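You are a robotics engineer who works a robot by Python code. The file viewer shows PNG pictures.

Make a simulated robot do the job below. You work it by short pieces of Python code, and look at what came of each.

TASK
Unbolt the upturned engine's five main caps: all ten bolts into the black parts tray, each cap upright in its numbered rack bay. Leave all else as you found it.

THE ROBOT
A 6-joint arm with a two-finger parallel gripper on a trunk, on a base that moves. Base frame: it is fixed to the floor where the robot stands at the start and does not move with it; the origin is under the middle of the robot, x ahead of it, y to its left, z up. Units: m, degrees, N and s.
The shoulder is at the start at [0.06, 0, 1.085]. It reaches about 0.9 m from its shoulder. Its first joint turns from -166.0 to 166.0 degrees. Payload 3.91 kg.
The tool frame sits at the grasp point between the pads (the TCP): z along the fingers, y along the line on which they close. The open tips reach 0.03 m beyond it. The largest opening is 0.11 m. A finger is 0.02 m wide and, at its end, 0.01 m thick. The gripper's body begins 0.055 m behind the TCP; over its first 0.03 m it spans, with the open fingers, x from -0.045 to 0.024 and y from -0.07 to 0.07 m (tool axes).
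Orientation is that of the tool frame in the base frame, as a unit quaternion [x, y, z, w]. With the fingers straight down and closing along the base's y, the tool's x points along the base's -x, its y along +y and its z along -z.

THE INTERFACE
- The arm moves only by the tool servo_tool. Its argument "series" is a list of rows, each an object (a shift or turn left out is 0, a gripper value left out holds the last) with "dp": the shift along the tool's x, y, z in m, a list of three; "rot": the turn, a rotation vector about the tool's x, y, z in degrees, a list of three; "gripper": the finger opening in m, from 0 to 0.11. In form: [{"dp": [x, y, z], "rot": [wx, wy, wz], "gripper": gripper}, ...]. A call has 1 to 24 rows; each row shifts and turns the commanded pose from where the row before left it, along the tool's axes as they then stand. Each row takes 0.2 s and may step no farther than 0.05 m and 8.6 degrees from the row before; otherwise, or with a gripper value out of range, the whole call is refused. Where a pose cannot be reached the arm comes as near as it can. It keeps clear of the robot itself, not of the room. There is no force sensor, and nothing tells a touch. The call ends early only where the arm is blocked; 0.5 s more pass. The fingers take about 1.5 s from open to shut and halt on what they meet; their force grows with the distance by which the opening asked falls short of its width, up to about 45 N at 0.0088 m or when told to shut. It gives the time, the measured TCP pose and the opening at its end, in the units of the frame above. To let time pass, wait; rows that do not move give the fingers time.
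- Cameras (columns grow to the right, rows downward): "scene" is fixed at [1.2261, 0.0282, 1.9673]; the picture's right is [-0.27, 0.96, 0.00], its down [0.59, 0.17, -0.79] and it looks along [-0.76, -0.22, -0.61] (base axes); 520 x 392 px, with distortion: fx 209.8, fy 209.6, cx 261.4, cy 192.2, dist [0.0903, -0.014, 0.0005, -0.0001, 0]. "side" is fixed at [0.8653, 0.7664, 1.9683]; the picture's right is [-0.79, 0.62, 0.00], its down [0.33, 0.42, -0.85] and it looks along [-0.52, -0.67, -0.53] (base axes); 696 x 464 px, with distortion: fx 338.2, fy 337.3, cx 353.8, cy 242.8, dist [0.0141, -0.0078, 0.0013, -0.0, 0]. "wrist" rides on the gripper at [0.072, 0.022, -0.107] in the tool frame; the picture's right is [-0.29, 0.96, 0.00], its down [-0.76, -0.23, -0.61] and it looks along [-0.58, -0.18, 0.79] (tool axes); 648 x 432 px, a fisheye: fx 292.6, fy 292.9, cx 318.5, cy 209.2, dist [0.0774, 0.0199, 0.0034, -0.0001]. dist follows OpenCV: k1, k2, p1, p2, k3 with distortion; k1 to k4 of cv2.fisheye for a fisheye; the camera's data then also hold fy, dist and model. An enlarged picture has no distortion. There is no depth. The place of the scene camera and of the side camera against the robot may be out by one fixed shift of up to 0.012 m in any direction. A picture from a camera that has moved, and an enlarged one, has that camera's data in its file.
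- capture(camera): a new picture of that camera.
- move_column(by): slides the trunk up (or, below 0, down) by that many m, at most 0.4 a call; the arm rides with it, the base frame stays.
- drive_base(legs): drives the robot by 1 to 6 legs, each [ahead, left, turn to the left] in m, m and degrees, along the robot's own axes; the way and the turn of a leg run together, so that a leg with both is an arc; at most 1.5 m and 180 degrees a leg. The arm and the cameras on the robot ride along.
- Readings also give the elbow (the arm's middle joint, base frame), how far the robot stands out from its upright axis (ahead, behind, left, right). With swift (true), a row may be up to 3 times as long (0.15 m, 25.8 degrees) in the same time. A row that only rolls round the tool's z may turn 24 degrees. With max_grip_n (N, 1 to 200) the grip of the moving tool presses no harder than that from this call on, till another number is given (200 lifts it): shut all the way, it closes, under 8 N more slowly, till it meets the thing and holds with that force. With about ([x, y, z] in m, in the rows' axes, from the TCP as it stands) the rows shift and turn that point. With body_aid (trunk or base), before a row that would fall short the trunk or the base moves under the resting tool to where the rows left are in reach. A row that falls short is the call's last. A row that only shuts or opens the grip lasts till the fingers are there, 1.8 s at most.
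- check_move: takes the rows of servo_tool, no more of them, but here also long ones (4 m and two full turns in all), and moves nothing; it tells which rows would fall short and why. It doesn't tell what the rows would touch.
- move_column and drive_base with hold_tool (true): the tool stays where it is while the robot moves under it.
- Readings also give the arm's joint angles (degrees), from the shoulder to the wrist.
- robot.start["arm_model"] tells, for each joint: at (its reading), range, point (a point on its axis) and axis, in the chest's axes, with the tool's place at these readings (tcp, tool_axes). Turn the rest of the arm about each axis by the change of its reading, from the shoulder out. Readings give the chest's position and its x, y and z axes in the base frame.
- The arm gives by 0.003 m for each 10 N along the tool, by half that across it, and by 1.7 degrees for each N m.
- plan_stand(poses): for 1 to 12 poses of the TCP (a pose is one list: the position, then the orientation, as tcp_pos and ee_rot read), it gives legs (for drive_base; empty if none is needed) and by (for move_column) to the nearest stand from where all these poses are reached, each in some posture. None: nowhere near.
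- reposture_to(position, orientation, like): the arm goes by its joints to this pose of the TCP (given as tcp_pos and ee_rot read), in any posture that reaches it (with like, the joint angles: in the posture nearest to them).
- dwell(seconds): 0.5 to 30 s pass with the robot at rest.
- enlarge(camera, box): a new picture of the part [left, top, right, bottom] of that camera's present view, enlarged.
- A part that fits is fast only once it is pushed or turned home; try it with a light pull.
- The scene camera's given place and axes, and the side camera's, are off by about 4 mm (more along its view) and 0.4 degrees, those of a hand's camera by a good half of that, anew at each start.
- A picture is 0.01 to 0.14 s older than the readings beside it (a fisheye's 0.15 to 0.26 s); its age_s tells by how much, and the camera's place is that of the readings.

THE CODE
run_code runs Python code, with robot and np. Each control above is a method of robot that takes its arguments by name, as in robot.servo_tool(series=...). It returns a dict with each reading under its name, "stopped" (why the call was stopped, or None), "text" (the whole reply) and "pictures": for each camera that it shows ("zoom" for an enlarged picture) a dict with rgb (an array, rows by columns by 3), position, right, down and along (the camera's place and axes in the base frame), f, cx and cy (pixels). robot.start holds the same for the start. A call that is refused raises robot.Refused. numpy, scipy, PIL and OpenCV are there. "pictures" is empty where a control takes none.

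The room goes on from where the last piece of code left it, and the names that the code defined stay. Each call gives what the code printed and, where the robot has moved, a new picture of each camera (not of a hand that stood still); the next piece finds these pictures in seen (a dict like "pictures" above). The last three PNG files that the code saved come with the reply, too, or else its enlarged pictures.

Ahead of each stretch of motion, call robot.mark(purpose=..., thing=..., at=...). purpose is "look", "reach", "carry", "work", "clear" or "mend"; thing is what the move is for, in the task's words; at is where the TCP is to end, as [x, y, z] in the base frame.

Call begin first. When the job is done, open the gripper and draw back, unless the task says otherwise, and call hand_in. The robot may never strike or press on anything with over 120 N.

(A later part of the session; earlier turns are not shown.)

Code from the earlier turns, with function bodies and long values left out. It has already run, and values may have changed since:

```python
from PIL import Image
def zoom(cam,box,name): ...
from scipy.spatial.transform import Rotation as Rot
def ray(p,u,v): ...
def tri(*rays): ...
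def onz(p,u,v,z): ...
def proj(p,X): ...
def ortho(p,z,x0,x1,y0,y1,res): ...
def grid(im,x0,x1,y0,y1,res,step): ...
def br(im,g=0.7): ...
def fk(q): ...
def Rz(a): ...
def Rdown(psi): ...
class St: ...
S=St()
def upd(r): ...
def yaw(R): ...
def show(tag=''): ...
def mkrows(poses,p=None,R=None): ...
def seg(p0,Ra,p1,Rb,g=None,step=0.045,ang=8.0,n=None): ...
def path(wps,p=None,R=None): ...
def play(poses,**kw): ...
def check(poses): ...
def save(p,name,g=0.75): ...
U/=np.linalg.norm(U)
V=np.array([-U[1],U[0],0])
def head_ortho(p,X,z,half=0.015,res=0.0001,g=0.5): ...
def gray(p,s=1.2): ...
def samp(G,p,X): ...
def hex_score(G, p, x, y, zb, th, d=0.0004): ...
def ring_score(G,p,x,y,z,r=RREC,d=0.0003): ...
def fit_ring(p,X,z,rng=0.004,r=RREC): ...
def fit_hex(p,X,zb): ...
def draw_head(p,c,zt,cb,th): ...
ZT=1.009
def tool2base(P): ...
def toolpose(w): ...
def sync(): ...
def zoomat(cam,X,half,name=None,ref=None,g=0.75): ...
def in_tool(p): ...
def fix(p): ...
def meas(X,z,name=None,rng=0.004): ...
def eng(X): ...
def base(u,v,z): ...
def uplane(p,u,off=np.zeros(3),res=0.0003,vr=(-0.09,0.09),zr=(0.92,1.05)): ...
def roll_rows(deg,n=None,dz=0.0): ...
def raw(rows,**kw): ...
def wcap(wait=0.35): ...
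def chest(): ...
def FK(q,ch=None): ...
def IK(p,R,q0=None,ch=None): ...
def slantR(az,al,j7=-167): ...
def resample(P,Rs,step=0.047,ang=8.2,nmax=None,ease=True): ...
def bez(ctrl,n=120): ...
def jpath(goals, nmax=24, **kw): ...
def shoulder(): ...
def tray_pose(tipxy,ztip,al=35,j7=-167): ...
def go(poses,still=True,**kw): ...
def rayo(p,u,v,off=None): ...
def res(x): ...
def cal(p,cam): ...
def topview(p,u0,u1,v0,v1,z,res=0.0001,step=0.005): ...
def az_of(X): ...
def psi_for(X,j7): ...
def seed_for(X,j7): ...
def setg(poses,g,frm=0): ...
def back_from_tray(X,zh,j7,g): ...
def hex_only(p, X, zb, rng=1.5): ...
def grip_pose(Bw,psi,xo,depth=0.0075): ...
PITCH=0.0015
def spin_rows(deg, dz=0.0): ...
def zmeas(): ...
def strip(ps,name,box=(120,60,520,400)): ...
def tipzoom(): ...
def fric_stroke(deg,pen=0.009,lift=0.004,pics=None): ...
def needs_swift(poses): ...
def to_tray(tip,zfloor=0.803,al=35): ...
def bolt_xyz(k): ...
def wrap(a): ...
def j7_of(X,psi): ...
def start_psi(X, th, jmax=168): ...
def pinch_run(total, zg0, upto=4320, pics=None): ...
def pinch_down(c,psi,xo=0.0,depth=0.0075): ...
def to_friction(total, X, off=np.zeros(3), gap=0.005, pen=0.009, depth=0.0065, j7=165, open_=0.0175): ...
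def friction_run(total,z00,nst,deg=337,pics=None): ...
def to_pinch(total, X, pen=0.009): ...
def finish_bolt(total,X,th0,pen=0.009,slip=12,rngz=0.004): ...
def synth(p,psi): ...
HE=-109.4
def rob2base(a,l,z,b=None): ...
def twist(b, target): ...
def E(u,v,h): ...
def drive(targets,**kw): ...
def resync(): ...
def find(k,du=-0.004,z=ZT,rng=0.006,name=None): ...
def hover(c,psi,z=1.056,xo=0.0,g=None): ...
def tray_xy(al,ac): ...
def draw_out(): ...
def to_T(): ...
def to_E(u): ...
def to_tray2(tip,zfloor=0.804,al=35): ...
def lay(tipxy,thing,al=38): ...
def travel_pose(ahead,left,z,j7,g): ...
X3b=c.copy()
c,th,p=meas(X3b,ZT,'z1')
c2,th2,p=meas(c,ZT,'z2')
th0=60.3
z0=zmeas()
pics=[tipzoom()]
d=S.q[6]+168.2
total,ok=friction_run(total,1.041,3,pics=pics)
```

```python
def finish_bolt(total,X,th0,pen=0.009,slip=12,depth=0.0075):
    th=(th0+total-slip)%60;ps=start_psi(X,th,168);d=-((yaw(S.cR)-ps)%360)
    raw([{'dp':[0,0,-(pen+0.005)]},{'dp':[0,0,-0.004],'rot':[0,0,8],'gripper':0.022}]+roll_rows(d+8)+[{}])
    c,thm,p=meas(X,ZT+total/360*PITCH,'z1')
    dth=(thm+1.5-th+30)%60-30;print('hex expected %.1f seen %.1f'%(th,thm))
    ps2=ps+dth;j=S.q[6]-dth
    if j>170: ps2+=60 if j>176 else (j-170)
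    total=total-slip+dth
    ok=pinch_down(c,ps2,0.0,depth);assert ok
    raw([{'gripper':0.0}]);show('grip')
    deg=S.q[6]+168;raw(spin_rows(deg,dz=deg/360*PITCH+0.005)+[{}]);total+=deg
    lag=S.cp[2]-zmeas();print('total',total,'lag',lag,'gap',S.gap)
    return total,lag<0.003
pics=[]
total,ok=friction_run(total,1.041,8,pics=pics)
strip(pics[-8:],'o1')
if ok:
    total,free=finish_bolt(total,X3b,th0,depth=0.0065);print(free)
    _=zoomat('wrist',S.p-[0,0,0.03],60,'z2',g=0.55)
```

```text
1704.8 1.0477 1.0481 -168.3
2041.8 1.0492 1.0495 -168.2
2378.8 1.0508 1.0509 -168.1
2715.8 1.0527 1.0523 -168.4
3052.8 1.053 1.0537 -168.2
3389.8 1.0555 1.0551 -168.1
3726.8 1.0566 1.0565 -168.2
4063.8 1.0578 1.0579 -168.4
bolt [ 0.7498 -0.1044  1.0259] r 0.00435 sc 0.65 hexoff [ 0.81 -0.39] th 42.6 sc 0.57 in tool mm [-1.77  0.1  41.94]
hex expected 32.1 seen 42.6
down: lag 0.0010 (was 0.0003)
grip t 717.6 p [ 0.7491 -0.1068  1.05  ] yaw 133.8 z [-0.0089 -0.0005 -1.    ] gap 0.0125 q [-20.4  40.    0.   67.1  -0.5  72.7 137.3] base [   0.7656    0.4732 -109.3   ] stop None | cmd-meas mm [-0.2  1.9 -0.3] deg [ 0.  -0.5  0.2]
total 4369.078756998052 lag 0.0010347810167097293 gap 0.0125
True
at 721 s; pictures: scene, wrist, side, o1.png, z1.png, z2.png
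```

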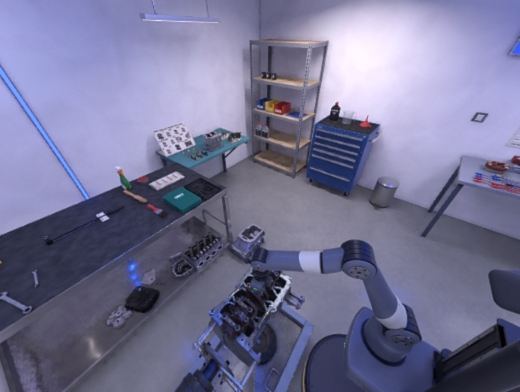

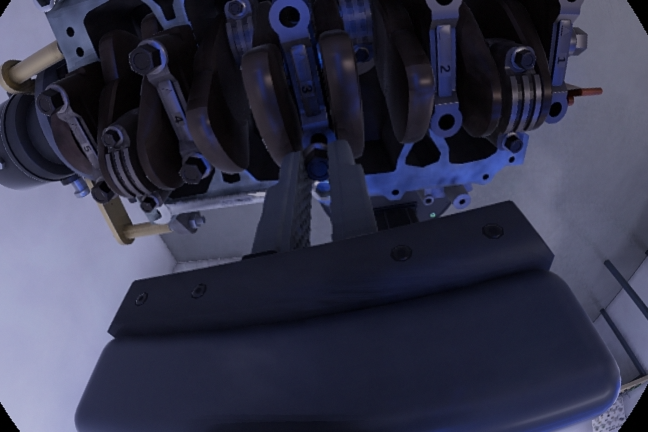

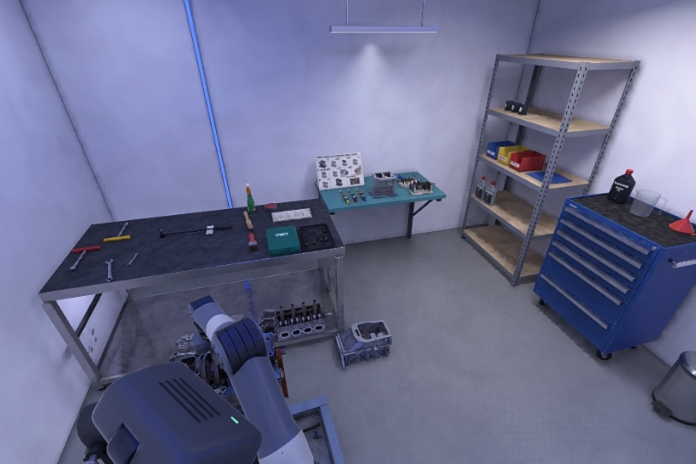

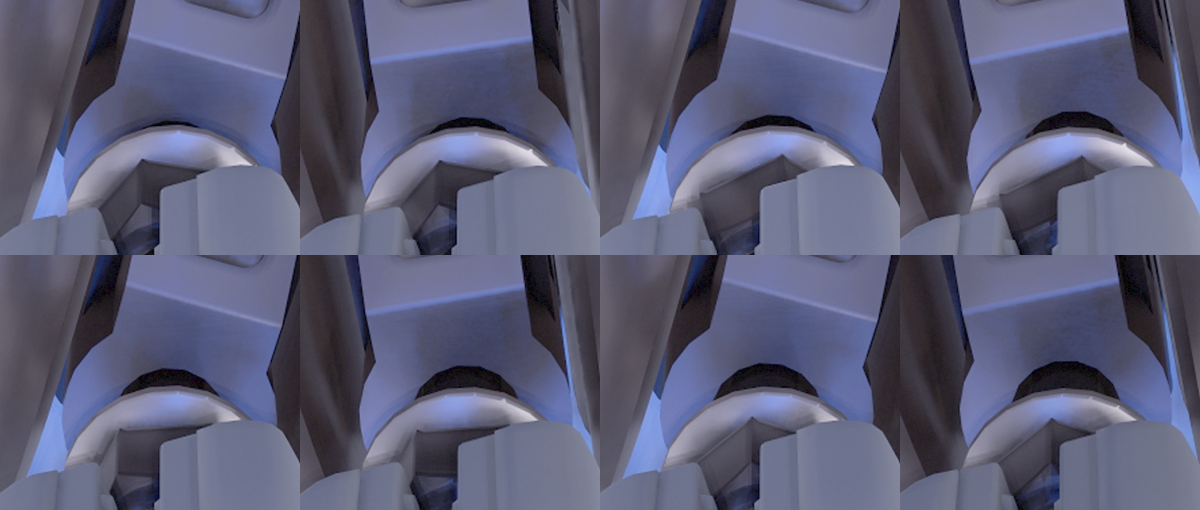

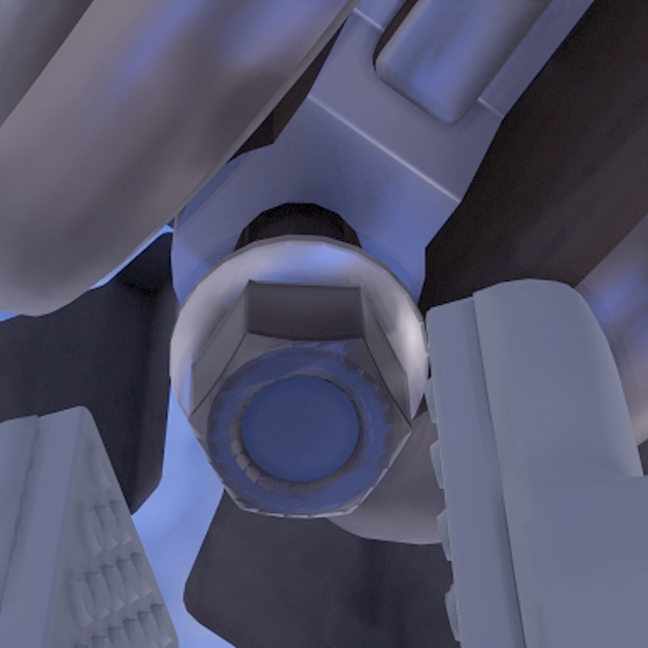

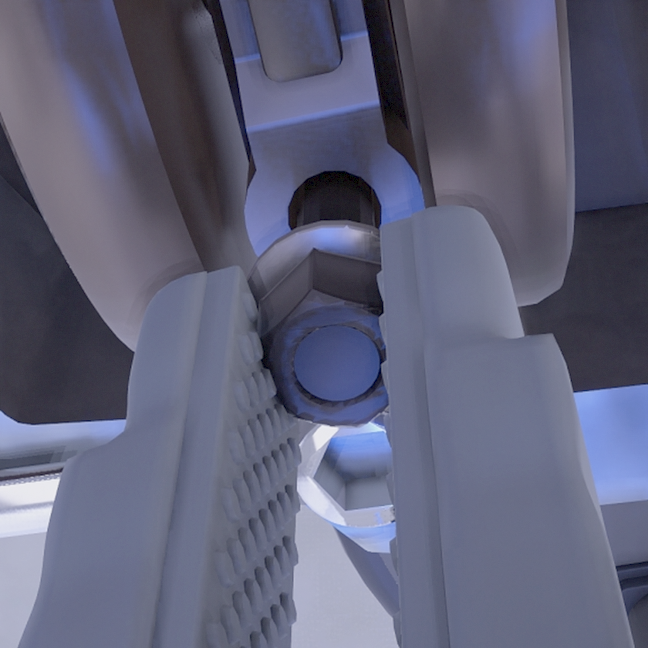

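```python
def resync():
    pa_,Ra_=np.array(S.r['tcp_pos']),Rot.from_quat(S.r['ee_rot']).as_matrix();wcap(0)
    pm=(pa_+S.p)/2
    e=np.mean([Rot.from_matrix(R_@S.cR.T).as_rotvec() for R_ in (Ra_,S.R)],0)
    S.cR=Rot.from_rotvec(e*[0.6,0.6,1]).as_matrix()@S.cR;S.cp=np.r_[pm[:2],S.cp[2]]
def deliver(al,ac,thing):
    tipxy=tray_xy(al,ac)
    robot.mark(purpose='carry',thing=thing,at=[float(tipxy[0]+0.015),float(tipxy[1]+0.078),0.872])
    draw_out();assert S.gap>0.012
    w=wcap(0);_=zoomat('wrist',S.p-[0,0,0.09],80,'z1',ref=w,g=0.55)
    assert abs(S.cp[2]-S.p[2])<0.005
    to_T();show()
    lay(tipxy,thing)
    _=zoomat('scene',[-0.14,-0.9,0.81],18,'z3',g=0.6)
deliver(0.262,0.024,'cap 3 bolt')
```

```text
out t 722.2 p [ 0.7502 -0.1057  1.1523] yaw 79.3 z [-0.0077  0.0092 -0.9999] gap 0.0125 q [ -20.5   36.     0.    55.7   -0.4   88.8 -168.1] base [   0.7656    0.4733 -109.3   ] stop None | cmd-meas mm [-1.3  0.8 -1.3] deg [-0.5 -0.4  0.1]
drove 6.9 s [[-0.025, -0.382, -0.1], [0.202, -0.203, 0.0], [0.578, -0.0, 0.0]] at [  -0.0404   -0.0331 -109.7   ] eng [-0.6102 -0.1577] miss [-0.0033  0.0121 -0.3   ] None
 t 729.1 p [-0.054  -0.6167  1.1509] yaw 79.1 z [-0.0107  0.0042 -0.9999] gap 0.0125 q [ -20.5   35.8    0.    55.9   -0.4   88.6 -168. ] base [  -0.0404   -0.0331 -109.7   ] stop None | cmd-meas mm [ 0.6 -0.7  0.1] deg [-0.1 -0.2 -0. ]
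[ -11.1621   85.0545    0.       20.9571    0.0419   21.965  -166.9942]
 t 732.1 p [-0.1844 -0.9204  0.8732] yaw 68.7 z [-0.1162 -0.7747 -0.6216] gap 0.0125 q [ -11.    87.3    0.    20.4    0.    20.5 -167.2] base [  -0.0404   -0.033  -109.7   ] stop None | cmd-meas mm [ 1.1 -1.1 -0.1] deg [-0.5 -0.1  0. ]
tip [-0.196  -0.9979  0.811 ]
at 733 s; pictures: scene, wrist, side, z1.png, z2.png, z3.png
```

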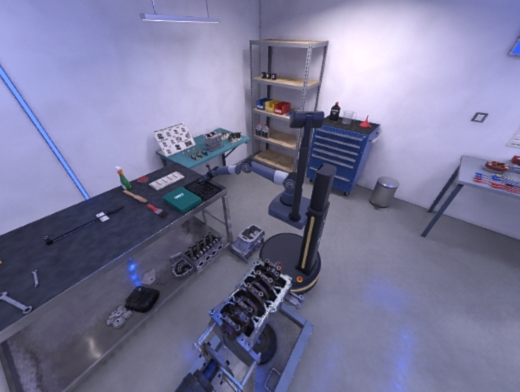

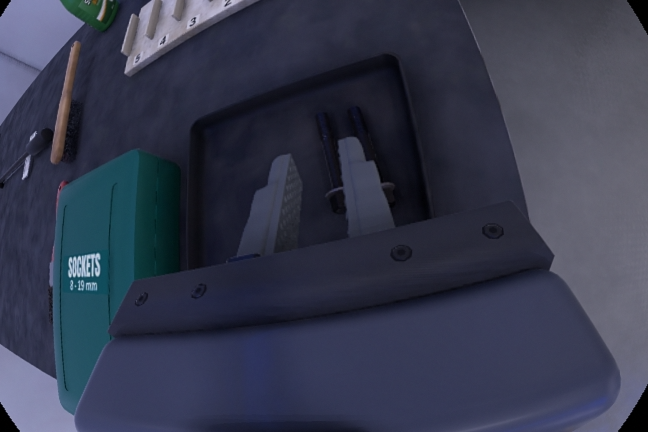

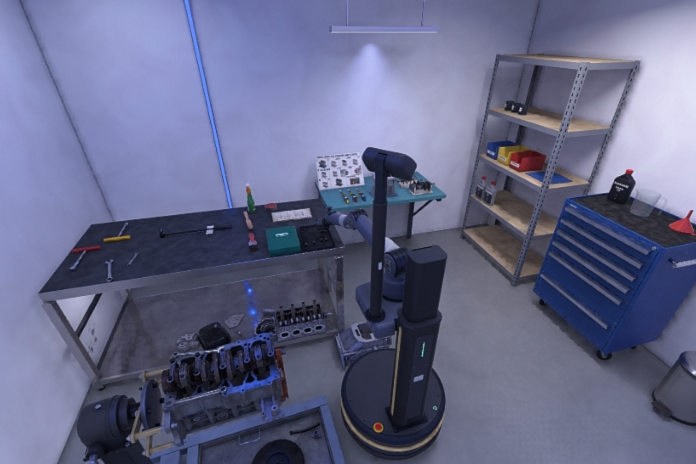

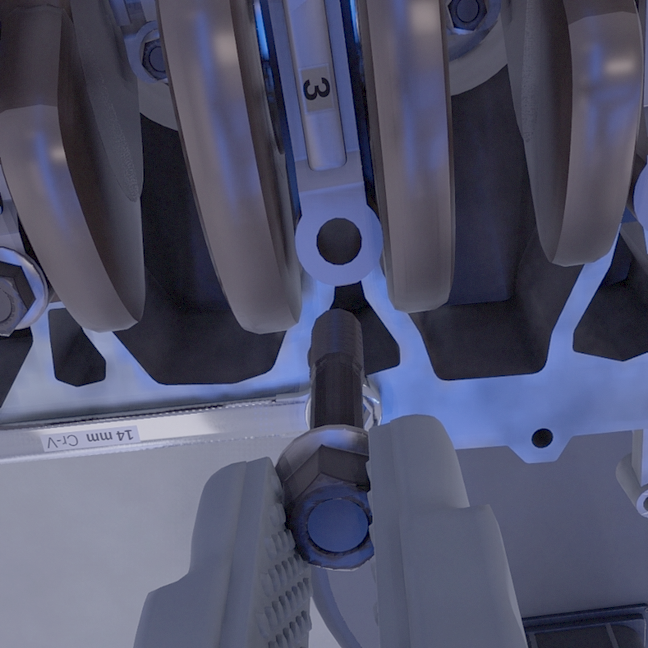

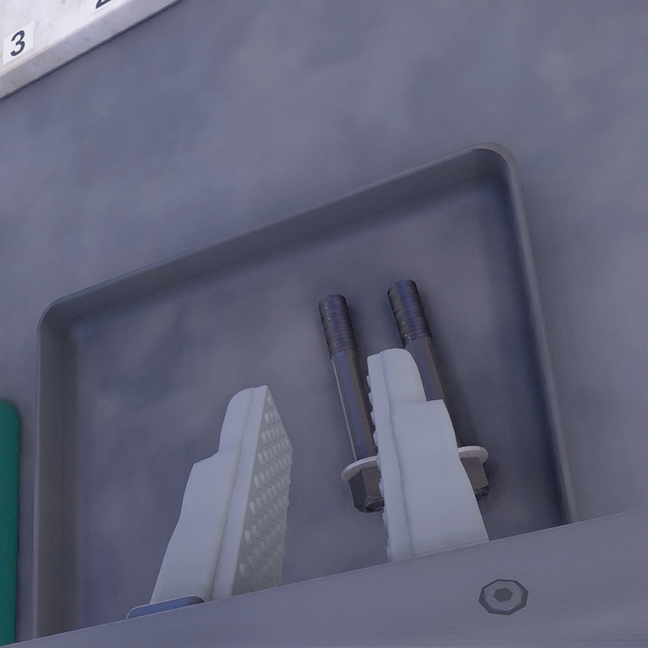

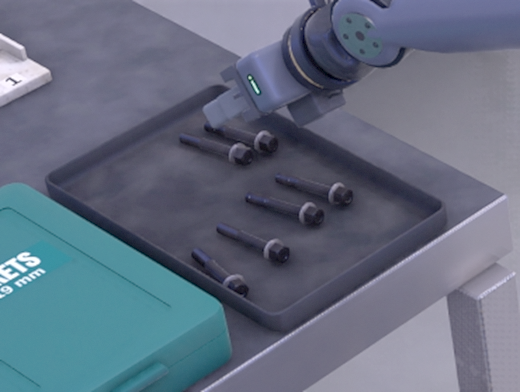

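```python
def to_T(): 
    r=drive([E(-0.40,0.612,HE),E(-0.603,0.41,HE),E(-0.603,-0.18,HE)]);resync();return r
X=bolt_xyz('4a')-0.004*U
robot.mark(purpose='reach',thing='cap 4 bolt',at=[float(X[0]),float(X[1]),1.032])
go(travel_pose(0.632,0.18,1.10,151.6,0.022),still=False);show()
to_E(0.06);show();print(eng(S.p))
c,th=find('4a',name='z1');X=c.copy()
ps=start_psi(X,th+1);print(ps,j7_of(X,ps))
hover(c,ps);show()
c,th,p=meas(X,ZT,'z2')
```

```text
17 cam min z 1.015 tip z [np.float64(0.879), np.float64(0.928), np.float64(0.961), np.float64(0.981)]
 t 736.8 p [-0.0838 -0.6878  1.1005] yaw 116.1 z [-0.0051  0.0032 -1.    ] gap 0.0217 q [-17.5  49.9   0.   41.2  -0.3  89.1 151.8] base [  -0.0404   -0.033  -109.7   ] stop None | cmd-meas mm [-0.2 -0.9 -0.5] deg [-0.2 -0.3  0.1]
drove 7.2 s [[-0.568, 0.006, 0.3], [-0.202, 0.203, 0.0], [0.014, 0.46, 0.0]] at [   0.8374    0.4506 -109.6   ] eng [0.057  0.5902] miss [-0.0054 -0.0064 -0.2   ] None
 t 744.0 p [ 0.7922 -0.1995  1.1   ] yaw 116.0 z [-0.0057  0.0029 -1.    ] gap 0.0217 q [-17.4  49.8   0.   41.3  -0.3  89.1 151.4] base [   0.8374    0.4506 -109.6   ] stop None | cmd-meas mm [ 0.1 -0.1 -0. ] deg [-0.1 -0.1  0. ]
[ 0.2304 -0.038   1.1   ]
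4a [ 0.2361 -0.0365  1.009 ] r 0.0045 sc 0.79 th 26.6 0.85 hexoff [ 0.4 -0.3]
-242.39488827502637 150.3341325364105
 t 745.0 p [ 0.7991 -0.1994  1.0564] yaw 117.5 z [-0.0045  0.0004 -1.    ] gap 0.0217 q [-18.   51.1   0.   46.6  -0.2  82.2 150.7] base [   0.8373    0.4507 -109.6   ] stop None | cmd-meas mm [-0.9 -0.8 -0.4] deg [-0.  -0.3  0.1]
bolt [ 0.8004 -0.2022  1.009 ] r 0.00426 sc 0.74 hexoff [0.19 0.46] th 25.8 sc 0.81 in tool mm [ 2.44  0.09 46.6 ]
at 745 s; pictures: scene, wrist, side, z1.png, z2.png
```

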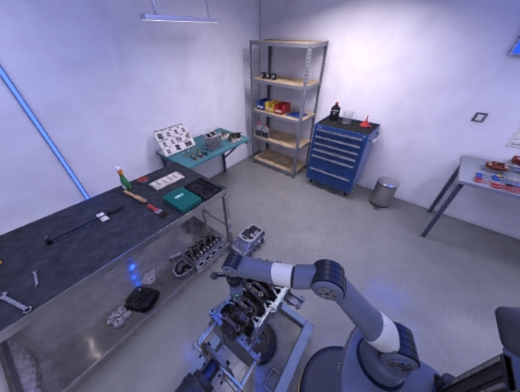

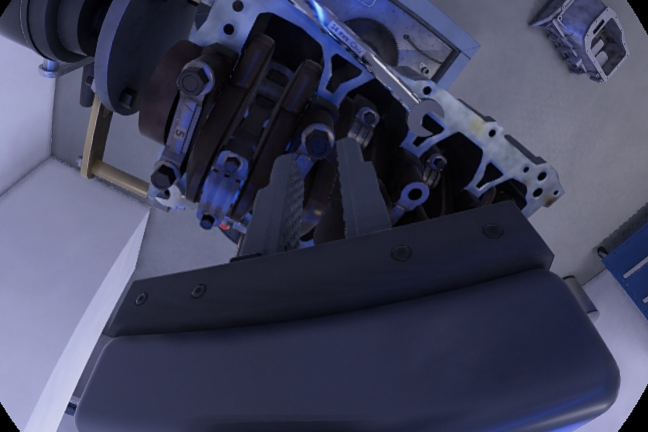

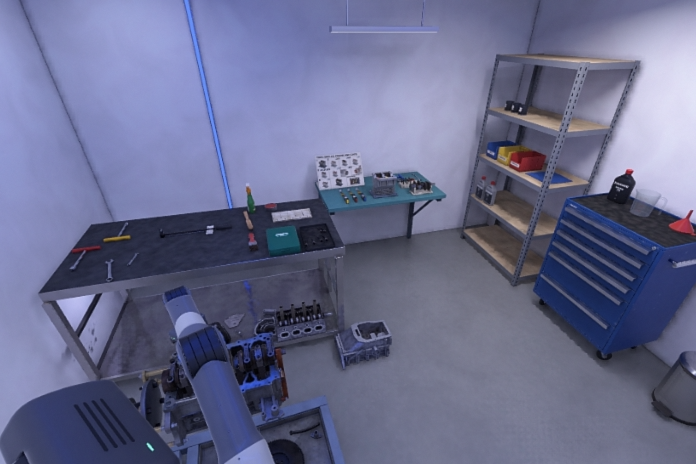

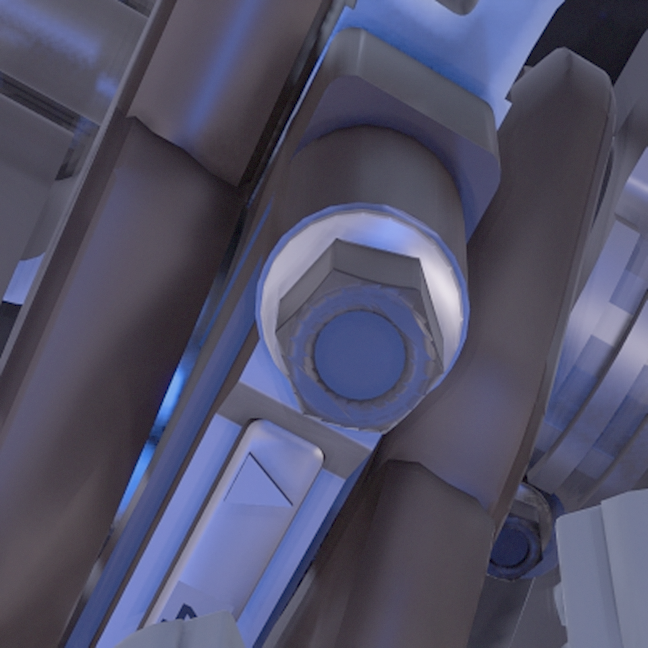

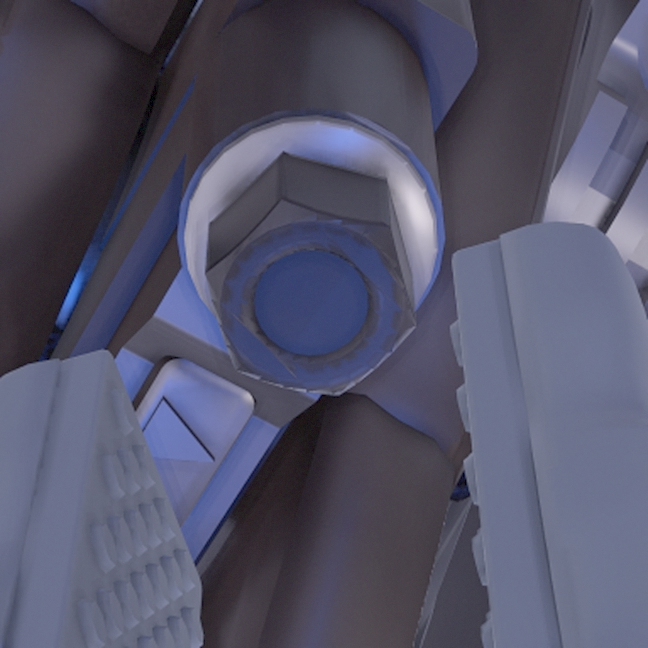

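```python
def pinch_bolt(c,ps,thing):
    ok=pinch_down(c,ps);assert ok
    raw([{}]) if False else None
    c2,th2,p=meas(c,ZT);t=S.R.T@(c2-S.p);assert np.hypot(t[0],t[1])<0.003
    robot.mark(purpose='work',thing=thing,at=[float(x) for x in S.cp])
    raw([{'dp':[float(0.6*t[0]),float(0.6*t[1]),0],'gripper':0.0},{'gripper':0.0}]);show();zg0=S.cp[2]
    raw(roll_rows(30,n=3));show()
    assert S.gap<0.0136
    deg=S.q[6]+167;raw(roll_rows(deg,dz=(deg+30)/360*PITCH));total=30+deg;show(total)
    return pinch_run(total,zg0)
total,free=pinch_bolt(c,ps-0.5,'cap 4 bolt');print(total,free)
_=zoomat('wrist',S.p-[0,0,0.03],60,'z2',g=0.55)
```

```text
down: lag -0.0005 (was 0.0004)
bolt [ 0.8011 -0.2019  1.009 ] r 0.00435 sc 0.68 hexoff [ 0.56 -0.78] th 24.8 sc 0.62 in tool mm [-0.59 -1.55 22.71]
 t 747.6 p [ 0.8012 -0.2022  1.0324] yaw 117.1 z [-0.003   0.0065 -1.    ] gap 0.0129 q [-18.1  52.7   0.   47.9  -0.2  79.6 151.4] base [   0.8374    0.4507 -109.6   ] stop None | cmd-meas mm [-1.3  0.6 -0.5] deg [-0.4 -0.2  0. ]
 t 748.6 p [ 0.8015 -0.2019  1.0325] yaw 147.1 z [-0.0008  0.0044 -1.    ] gap 0.0129 q [-18.1  52.6   0.   48.   -0.1  79.6 121.3] base [   0.8373    0.4507 -109.6   ] stop None | cmd-meas mm [-1.6  0.3 -0.6] deg [-0.3 -0.  -0. ]
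318.3 t 751.6 p [ 0.8005 -0.2014  1.0336] yaw 75.5 z [-0.0032 -0.0024 -1.    ] gap 0.0129 q [ -18.1   52.3    0.    48.4   -0.1   79.1 -167.1] base [   0.8373    0.4506 -109.6   ] stop None | cmd-meas mm [-0.6 -0.2 -0.4] deg [ 0.1 -0.2 -0.1]
618.3 g0 0.0129 gap 0.0129 lag 0.0009 j7 -167.5
918.3 g0 0.0129 gap 0.0129 lag -0.0010 j7 -167.3
1218.3 g0 0.0129 gap 0.0129 lag -0.0001 j7 -167.4
1518.3 g0 0.0129 gap 0.0129 lag 0.0002 j7 -167.1
1818.3 g0 0.0129 gap 0.0129 lag -0.0000 j7 -167.6
2118.3 g0 0.0129 gap 0.0129 lag 0.0004 j7 -167.1
2418.3 g0 0.0129 gap 0.0129 lag -0.0011 j7 -167.5
2718.3 g0 0.0129 gap 0.0129 lag 0.0001 j7 -167.4
3018.3 g0 0.0129 gap 0.0129 lag -0.0018 j7 -167.1
3318.3 g0 0.0129 gap 0.0129 lag -0.0006 j7 -167.4
3618.3 g0 0.0129 gap 0.0129 lag -0.0016 j7 -167.5
3918.3 g0 0.0129 gap 0.0129 lag -0.0000 j7 -167.2
4218.3 g0 0.0129 gap 0.0129 lag 0.0004 j7 -167.1
4398.3 g0 0.0129 gap 0.0129 lag -0.0018 j7 -167.6
4398.3 True
at 849 s; pictures: scene, wrist, side, z2.png
```

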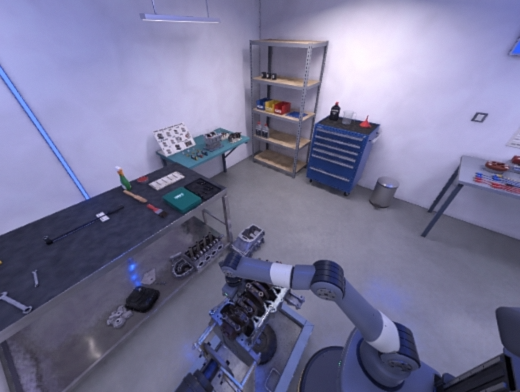

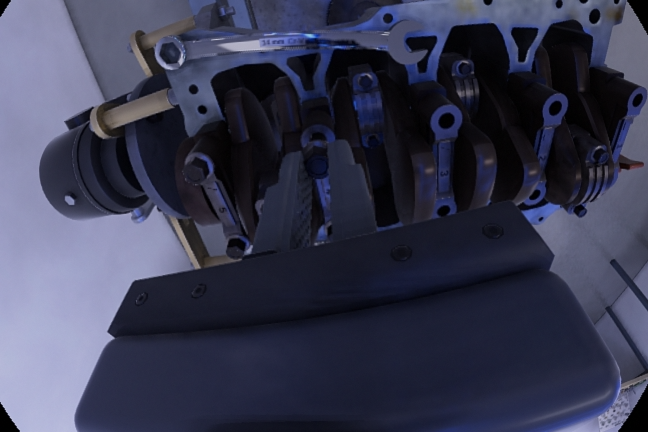

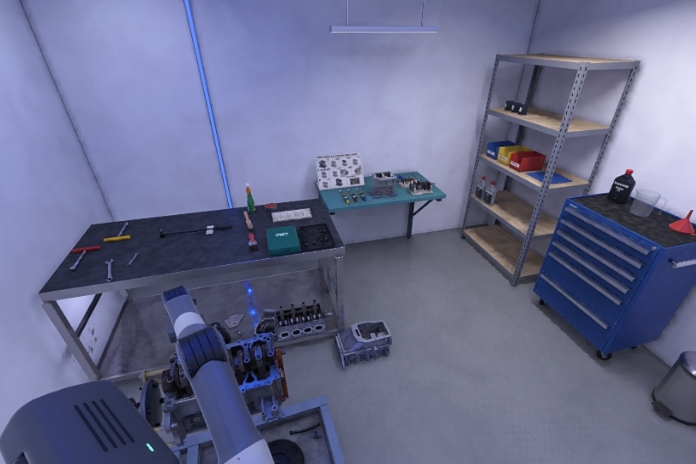

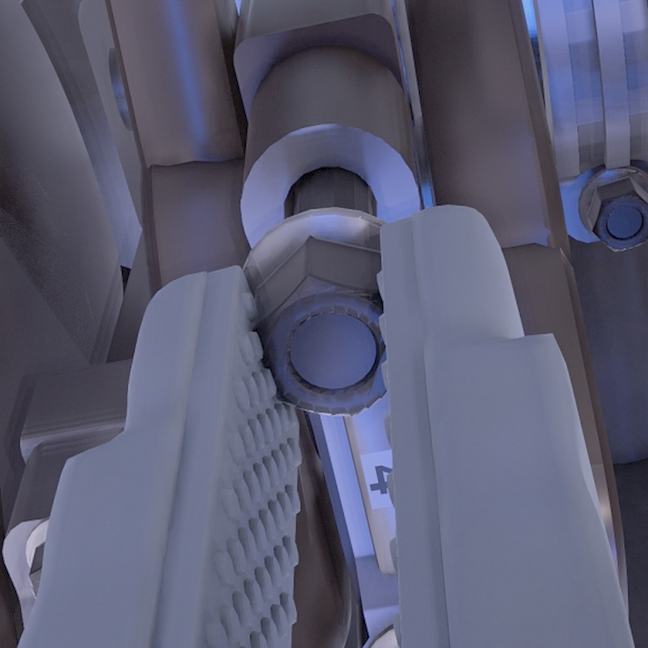

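```python
deliver(0.256,-0.002,'cap 4 bolt')
```

```text
out t 850.6 p [ 0.8012 -0.2038  1.1506] yaw 75.5 z [-0.0049  0.0063 -1.    ] gap 0.0129 q [ -18.1   50.2    0.    32.1   -0.2   97.9 -167.3] base [   0.8373    0.4506 -109.6   ] stop None | cmd-meas mm [-1.3  2.2 -0.4] deg [-0.4 -0.3 -0.1]
drove 7.5 s [[-0.021, -0.457, 0.2], [0.202, -0.203, 0.0], [0.59, -0.0, 0.0]] at [  -0.0564   -0.0434 -110.5   ] eng [-0.6218 -0.1728] miss [-0.0154  0.0131 -1.1   ] None
 t 858.1 p [-0.0989 -0.696   1.1502] yaw 75.0 z [-0.0038  0.005  -1.    ] gap 0.0129 q [ -18.1   50.2    0.    32.1   -0.2   97.9 -167.2] base [  -0.0564   -0.0434 -110.5   ] stop None | cmd-meas mm [-0.7 -0.3  0. ] deg [-0.1 -0.1  0. ]
[ -14.4173   83.224     0.       24.7097    0.0397   20.0085 -166.9993]
 t 860.7 p [-0.1611 -0.9238  0.8711] yaw 71.3 z [-0.0789 -0.7859 -0.6132] gap 0.0129 q [ -14.3   85.6    0.    24.4    0.7   17.8 -167.7] base [  -0.0564   -0.0433 -110.5   ] stop None | cmd-meas mm [ 0.9 -0.8  2. ] deg [ 0.2 -0.1 -0.2]
tip [-0.169  -1.0024  0.8098]
at 862 s; pictures: scene, wrist, side, z1.png, z2.png, z3.png
```

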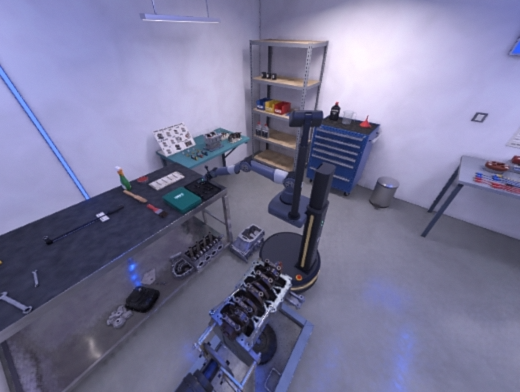

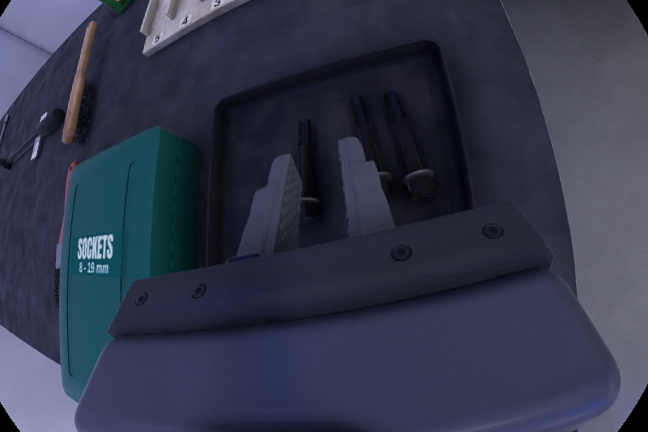

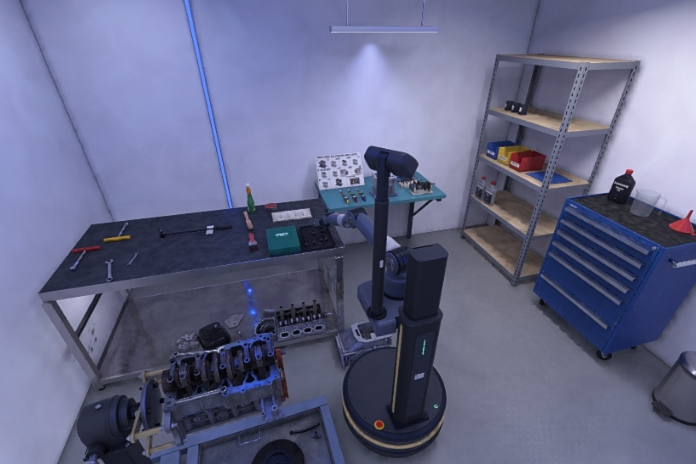

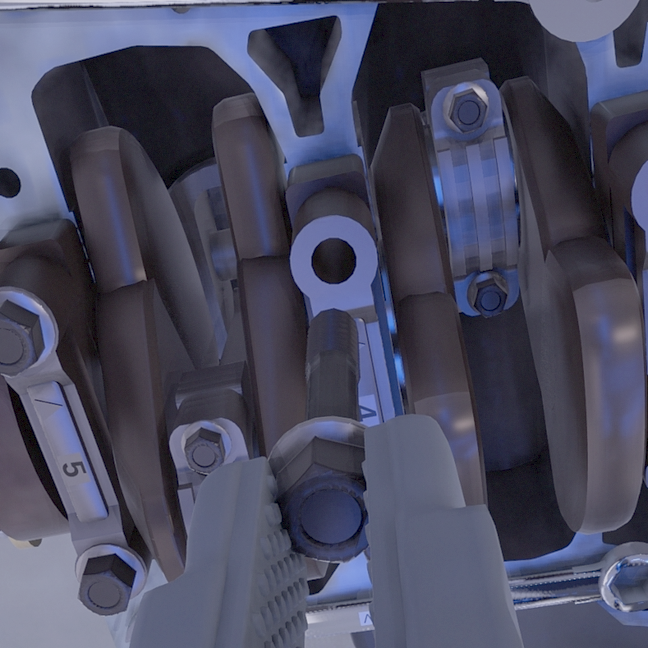

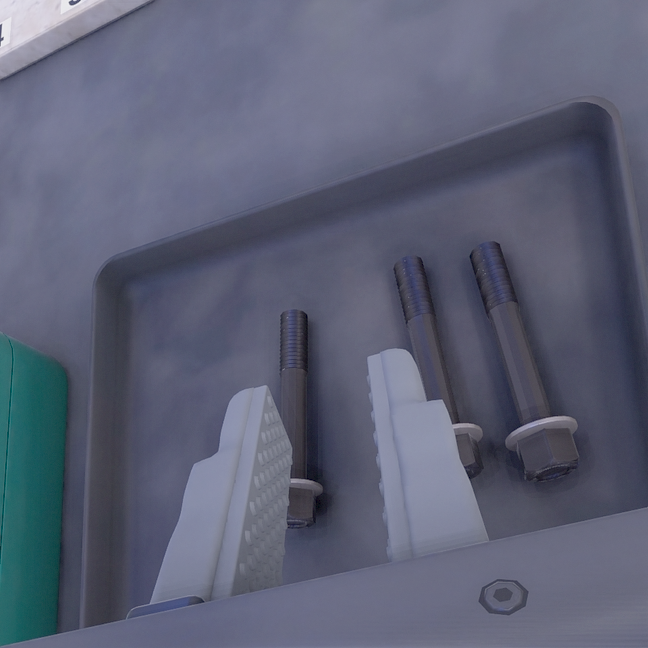

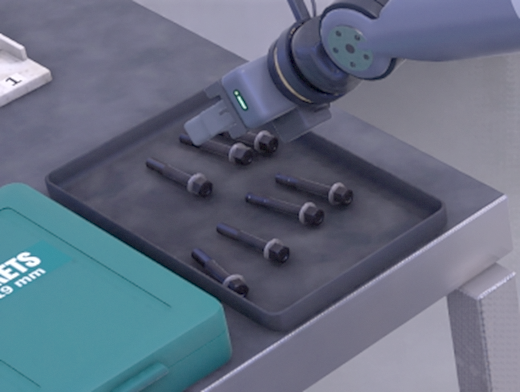

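```python
X=bolt_xyz('4b')-0.004*U
robot.mark(purpose='reach',thing='cap 4 bolt',at=[float(X[0]),float(X[1]),1.033])
go(travel_pose(0.558,0.18,1.10,117,0.0195),still=False);show()
to_E(0.06);show();print(eng(S.p))
c,th=find('4b');X=c.copy();th0=th
hover(c,153.6,z=1.053,xo=-0.0008);show()
c,th,p=meas(X,ZT,'z1');th0=(th0+th)/2
ok=pinch_down(c,153.6,-0.0008,0.0065);show(ok)
c2,th2,p=meas(c,ZT,'z2')
```

```text
16 cam min z 1.014 tip z [np.float64(0.879), np.float64(0.926), np.float64(0.963), np.float64(0.985)]
 t 865.8 p [-0.082  -0.6273  1.0999] yaw 152.1 z [ 0.0015 -0.0024 -1.    ] gap 0.0199 q [-19.5  38.    0.   61.2   0.1  80.6 117.1] base [  -0.0564   -0.0433 -110.5   ] stop None | cmd-meas mm [-1.2 -1.7  0.1] deg [0.1 0.1 0.1]
drove 7.5 s [[-0.583, 0.013, 1.1], [-0.202, 0.203, 0.0], [0.014, 0.46, 0.0]] at [   0.8457    0.4743 -108.7   ] eng [0.057  0.6153] miss [0.0029 0.0173 0.7   ] None
 t 873.3 p [ 0.8301 -0.1121  1.1006] yaw 153.8 z [-0.0012 -0.0009 -1.    ] gap 0.0199 q [-19.5  38.2   0.   61.    0.   80.8 117. ] base [   0.8457    0.4743 -108.7   ] stop None | cmd-meas mm [-0.1  0.8 -0.6] deg [ 0.  -0.  -0.1]
[0.2371 0.057  1.1006]
4b [0.241  0.0333 1.009 ] r 0.0044 sc 0.81 th 49.3 0.83 hexoff [0.3 0. ]
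 t 874.4 p [ 0.8274 -0.1353  1.0538] yaw 153.7 z [-0.0019  0.0005 -1.    ] gap 0.0199 q [-19.1  44.3   0.   59.    0.   76.7 116.6] base [   0.8456    0.4744 -108.7   ] stop None | cmd-meas mm [-0.9 -0.1 -0.8] deg [-0.  -0.1 -0.1]
bolt [ 0.8234 -0.1325  1.009 ] r 0.00404 sc 0.79 hexoff [ 0.01 -0.08] th 47.7 sc 0.83 in tool mm [-2.47 -1.07 44.67]
down: lag -0.0010 (was -0.0007)
True t 875.6 p [ 0.8238 -0.1319  1.0328] yaw 153.7 z [ 0.0011  0.0017 -1.    ] gap 0.0199 q [-18.9  45.2   0.   61.3   0.   73.5 116.4] base [   0.8456    0.4743 -108.7   ] stop None | cmd-meas mm [ 1.7 -1.7 -0.9] deg [-0.1  0.1 -0.1]
bolt [ 0.8251 -0.1325  1.009 ] r 0.00429 sc 0.78 hexoff [-0.35  0.11] th 48.5 sc 0.81 in tool mm [ 1.41 -0.04 23.77]
at 876 s; pictures: scene, wrist, side, z1.png, z2.png
```

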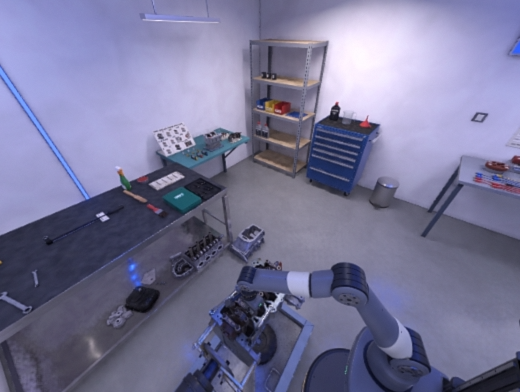

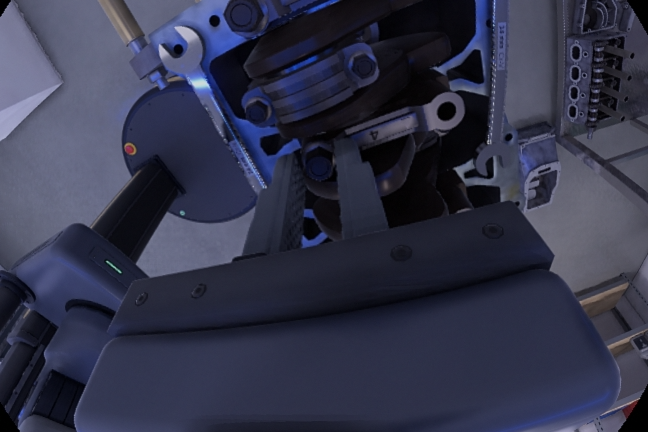

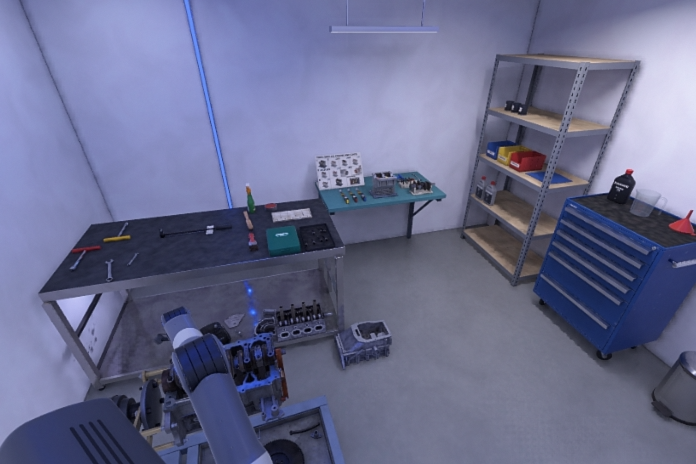

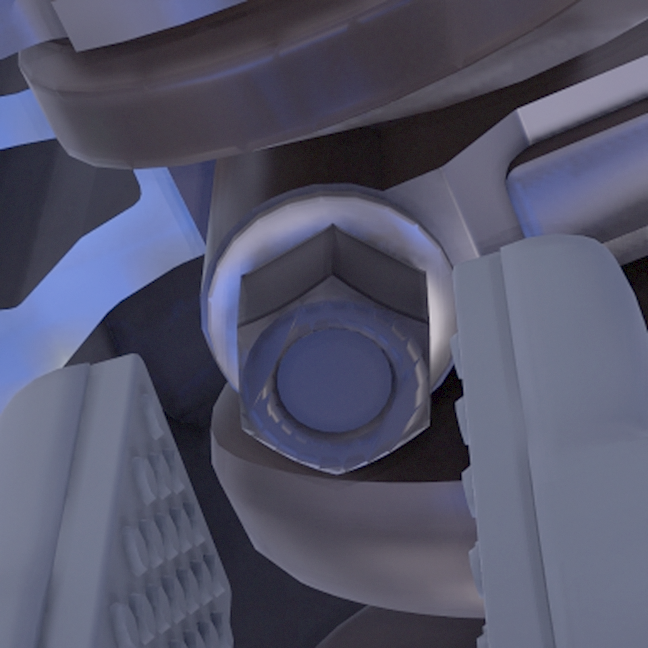

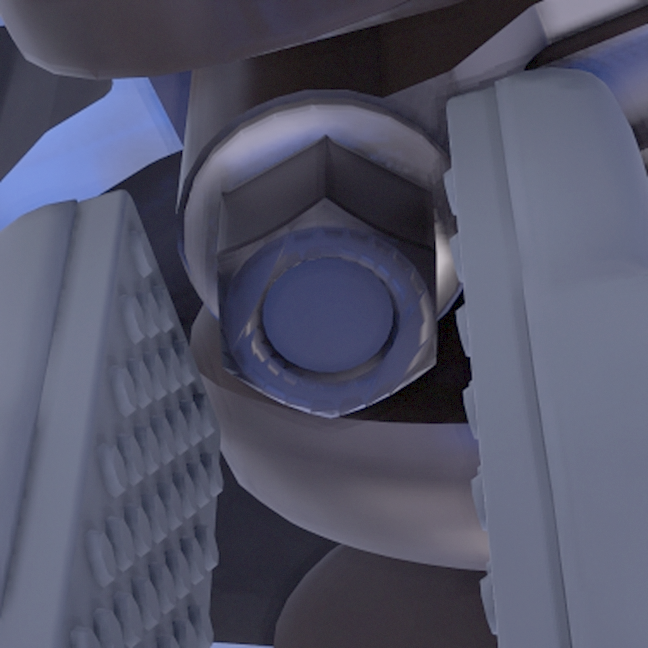

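```python
robot.mark(purpose='work',thing='cap 4 bolt',at=[float(x) for x in S.cp])
raw([{'dp':[0.0006,0,0],'gripper':0.0},{'gripper':0.0}]);show()
raw(roll_rows(18,n=3)+[{}]);show()
th0=48.5;total=(153.6+18+90-th0)%60;print(total)
assert S.gap<0.0134
zc=to_friction(total,X,gap=0.005,depth=0.0072,j7=168);show();z0=zmeas();print(z0)
pics=[tipzoom()]
raw(spin_rows(40,dz=0.0002)+[{}]);pics.append(tipzoom());show();total+=40;print(zmeas())
strip(pics,'o1')
```

```text
t 876.4 p [ 0.8248 -0.1328  1.0331] yaw 153.5 z [-0.0019  0.0005 -1.    ] gap 0.0141 q [-19.   45.2   0.   61.2  -0.1  73.6 116.5] base [   0.8456    0.4743 -108.7   ] stop None | cmd-meas mm [ 1.2 -1.1 -1.3] deg [-0.  -0.1  0.1]
 t 877.3 p [ 0.8248 -0.1328  1.0331] yaw 171.2 z [-0.002   0.0002 -1.    ] gap 0.0141 q [-19.   45.2   0.   61.2  -0.2  73.6  99.1] base [   0.8456    0.4744 -108.7   ] stop None | cmd-meas mm [ 1.2 -1.1 -1.3] deg [-0.  -0.1  0.4]
33.10000000000002
Traceback (most recent call last):
  File "code94", line 5, in <module>
    assert S.gap<0.0134
           ^^^^^^^^^^^^
AssertionError
at 877 s; pictures: scene, wrist, side
```

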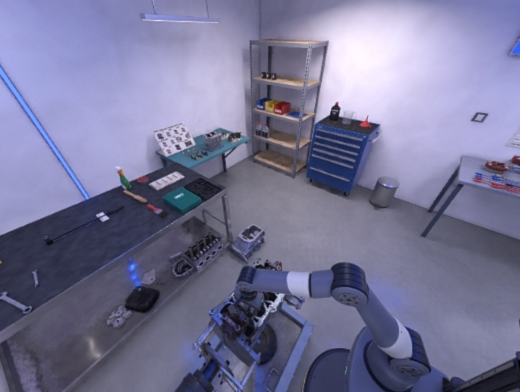

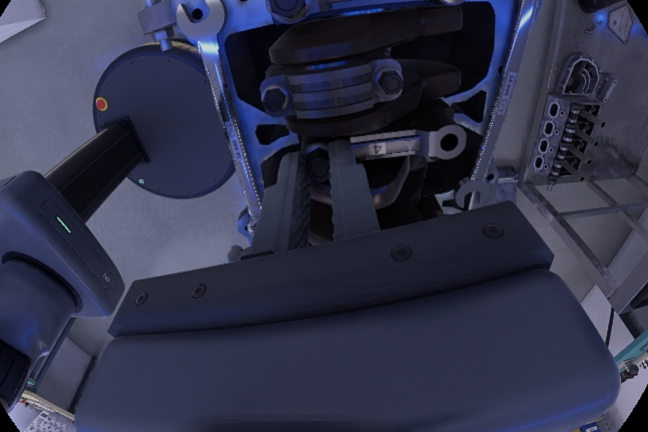

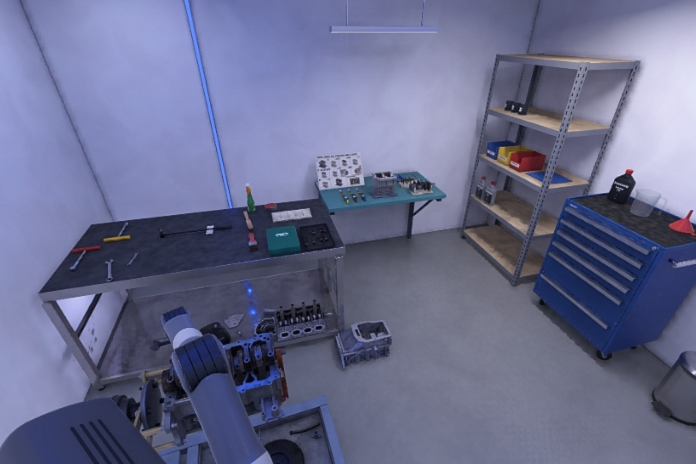

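```python
c2,th2,p=meas(c,ZT,'z2');show()
Image.fromarray(head_ortho(p,c2,0.999)).save('o1.png')
```

```text
bolt [ 0.8245 -0.1326  1.009 ] r 0.00432 sc 0.79 hexoff [0.06 0.4 ] th 7.8 sc 0.68 in tool mm [-0.14  0.06 24.83]
 t 877.3 p [ 0.8247 -0.1327  1.0338] yaw 171.2 z [-0.0033  0.0018 -1.    ] gap 0.0141 q [-19.   45.2   0.   61.2  -0.2  73.6  99.1] base [   0.8456    0.4744 -108.7   ] stop None | cmd-meas mm [ 1.3 -1.3 -2. ] deg [-0.1 -0.2  0.4]
at 877 s; pictures: z2.png, o1.png
```

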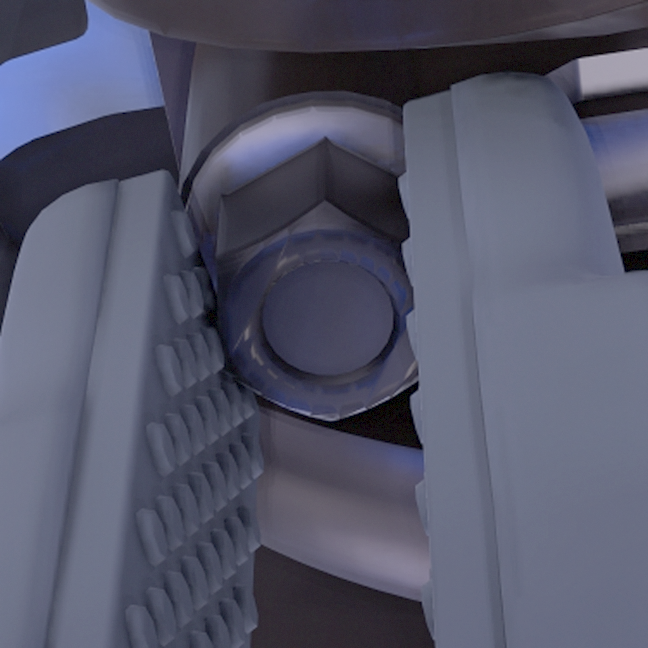

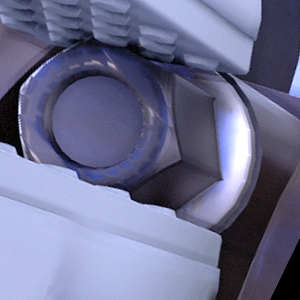

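```python
raw(roll_rows(5,n=1));show()
total=23 if S.gap>0.0134 else 38
zc=to_friction(total,X,gap=0.005,depth=0.0072,j7=168,open_=0.0185);show();z0=zmeas();print(z0)
pics=[tipzoom()]
raw(spin_rows(40,dz=0.0002)+[{}]);pics.append(tipzoom());show();total+=40;print(zmeas())
strip(pics,'o1')
```

```text
t 877.9 p [ 0.8252 -0.1329  1.0332] yaw 176.6 z [ 0.0001  0.004  -1.    ] gap 0.0129 q [-19.   45.3   0.   61.    0.   73.8  93.6] base [   0.8456    0.4743 -108.7   ] stop None | cmd-meas mm [ 0.8 -1.  -1.4] deg [-0.2  0.   0. ]
 t 880.0 p [ 0.8256 -0.1319  1.0416] yaw 101.9 z [ 0.0003 -0.0028 -1.    ] gap 0.0057 q [-19.   44.8   0.   60.6   0.   74.5 168.2] base [   0.8456    0.4744 -108.7   ] stop None | cmd-meas mm [ 0.4 -2.  -9.9] deg [0.2 0.  0.2]
1.0412153358104614
 t 881.0 p [ 0.8253 -0.1317  1.0418] yaw 141.7 z [-0.0039 -0.005  -1.    ] gap 0.0057 q [-19.   44.6   0.   60.9  -0.1  74.1 128.4] base [   0.8455    0.4743 -108.7   ] stop None | cmd-meas mm [ 0.7 -2.2 -9.9] deg [ 0.3 -0.2  0.4]
1.041122287167033
at 881 s; pictures: scene, wrist, side, o1.png
```

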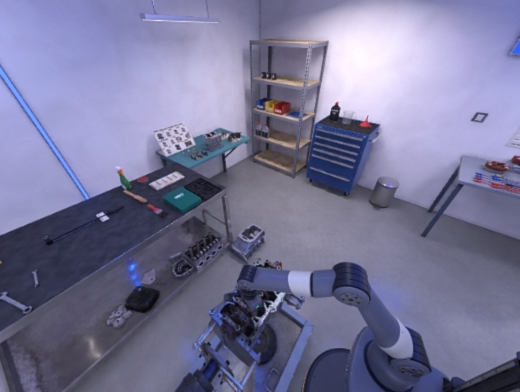

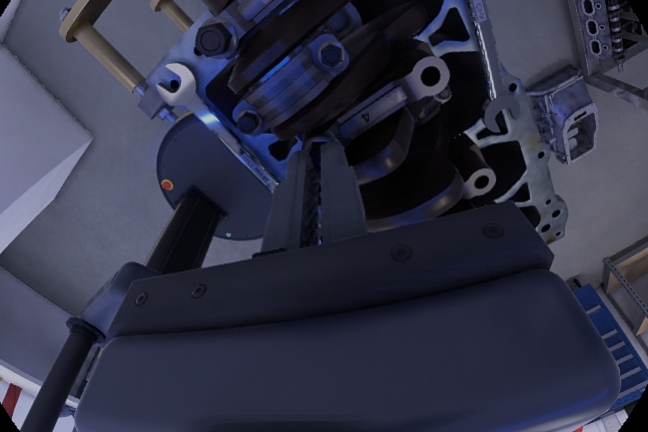

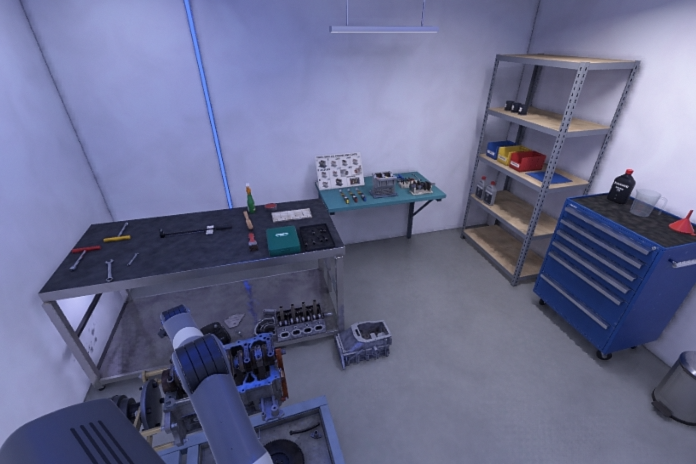

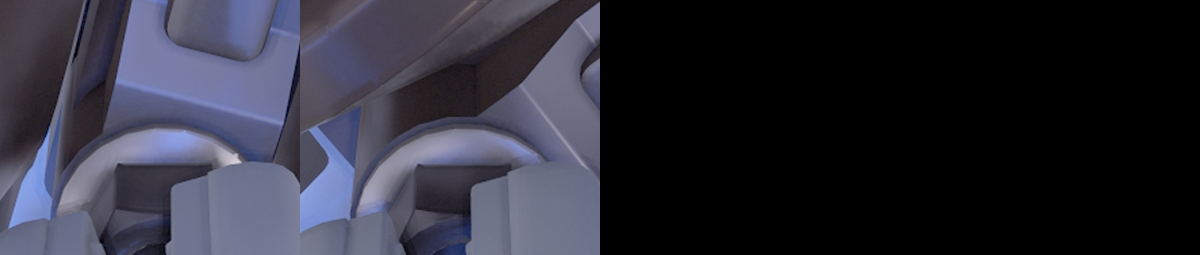

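```python
d=S.q[6]+168.2;raw(spin_rows(d,dz=d/360*PITCH)+[{}]);total+=d;print(total,zmeas())
pics=[]
total,ok=friction_run(total,1.041,11,pics=pics)
strip(pics[:4]+pics[-4:],'o1')
if ok:
    total,free=finish_bolt(total,X,th0,slip=8,depth=0.007);print(free)
    _=zoomat('wrist',S.p-[0,0,0.03],60,'z2',g=0.55)
```

```text
374.6 1.042389025451702
711.6 1.0438 1.044 -167.9
1048.6 1.0456 1.0454 -168.2
1385.6 1.0465 1.0468 -168.2
1722.6 1.048 1.0482 -168.2
2059.6 1.0494 1.0496 -168.4
2396.6 1.0512 1.051 -167.9
2733.6 1.0526 1.0524 -168.0
3070.6 1.054 1.0538 -168.0
3407.6 1.0546 1.0552 -168.2
3744.6 1.0572 1.0566 -168.3
4081.6 1.058 1.058 -168.1
bolt [ 0.8241 -0.1324  1.026 ] r 0.00439 sc 0.71 hexoff [ 0.63 -0.46] th 38.8 sc 0.81 in tool mm [-2.11  0.31 41.93]
hex expected 42.1 seen 38.8
down: lag -0.0007 (was -0.0014)
grip t 970.4 p [ 0.8239 -0.1324  1.0487] yaw 130.5 z [ 0.001  -0.0027 -1.    ] gap 0.0127 q [-18.8  44.    0.   60.4   0.1  75.4 139.5] base [   0.8456    0.4743 -108.7   ] stop None | cmd-meas mm [ 0.5 -0.2 -1.1] deg [ 0.2  0.1 -0.1]
total 4379.3201110633 lag -0.001822317135234064 gap 0.0127
True
at 974 s; pictures: scene, wrist, side, o1.png, z1.png, z2.png
```

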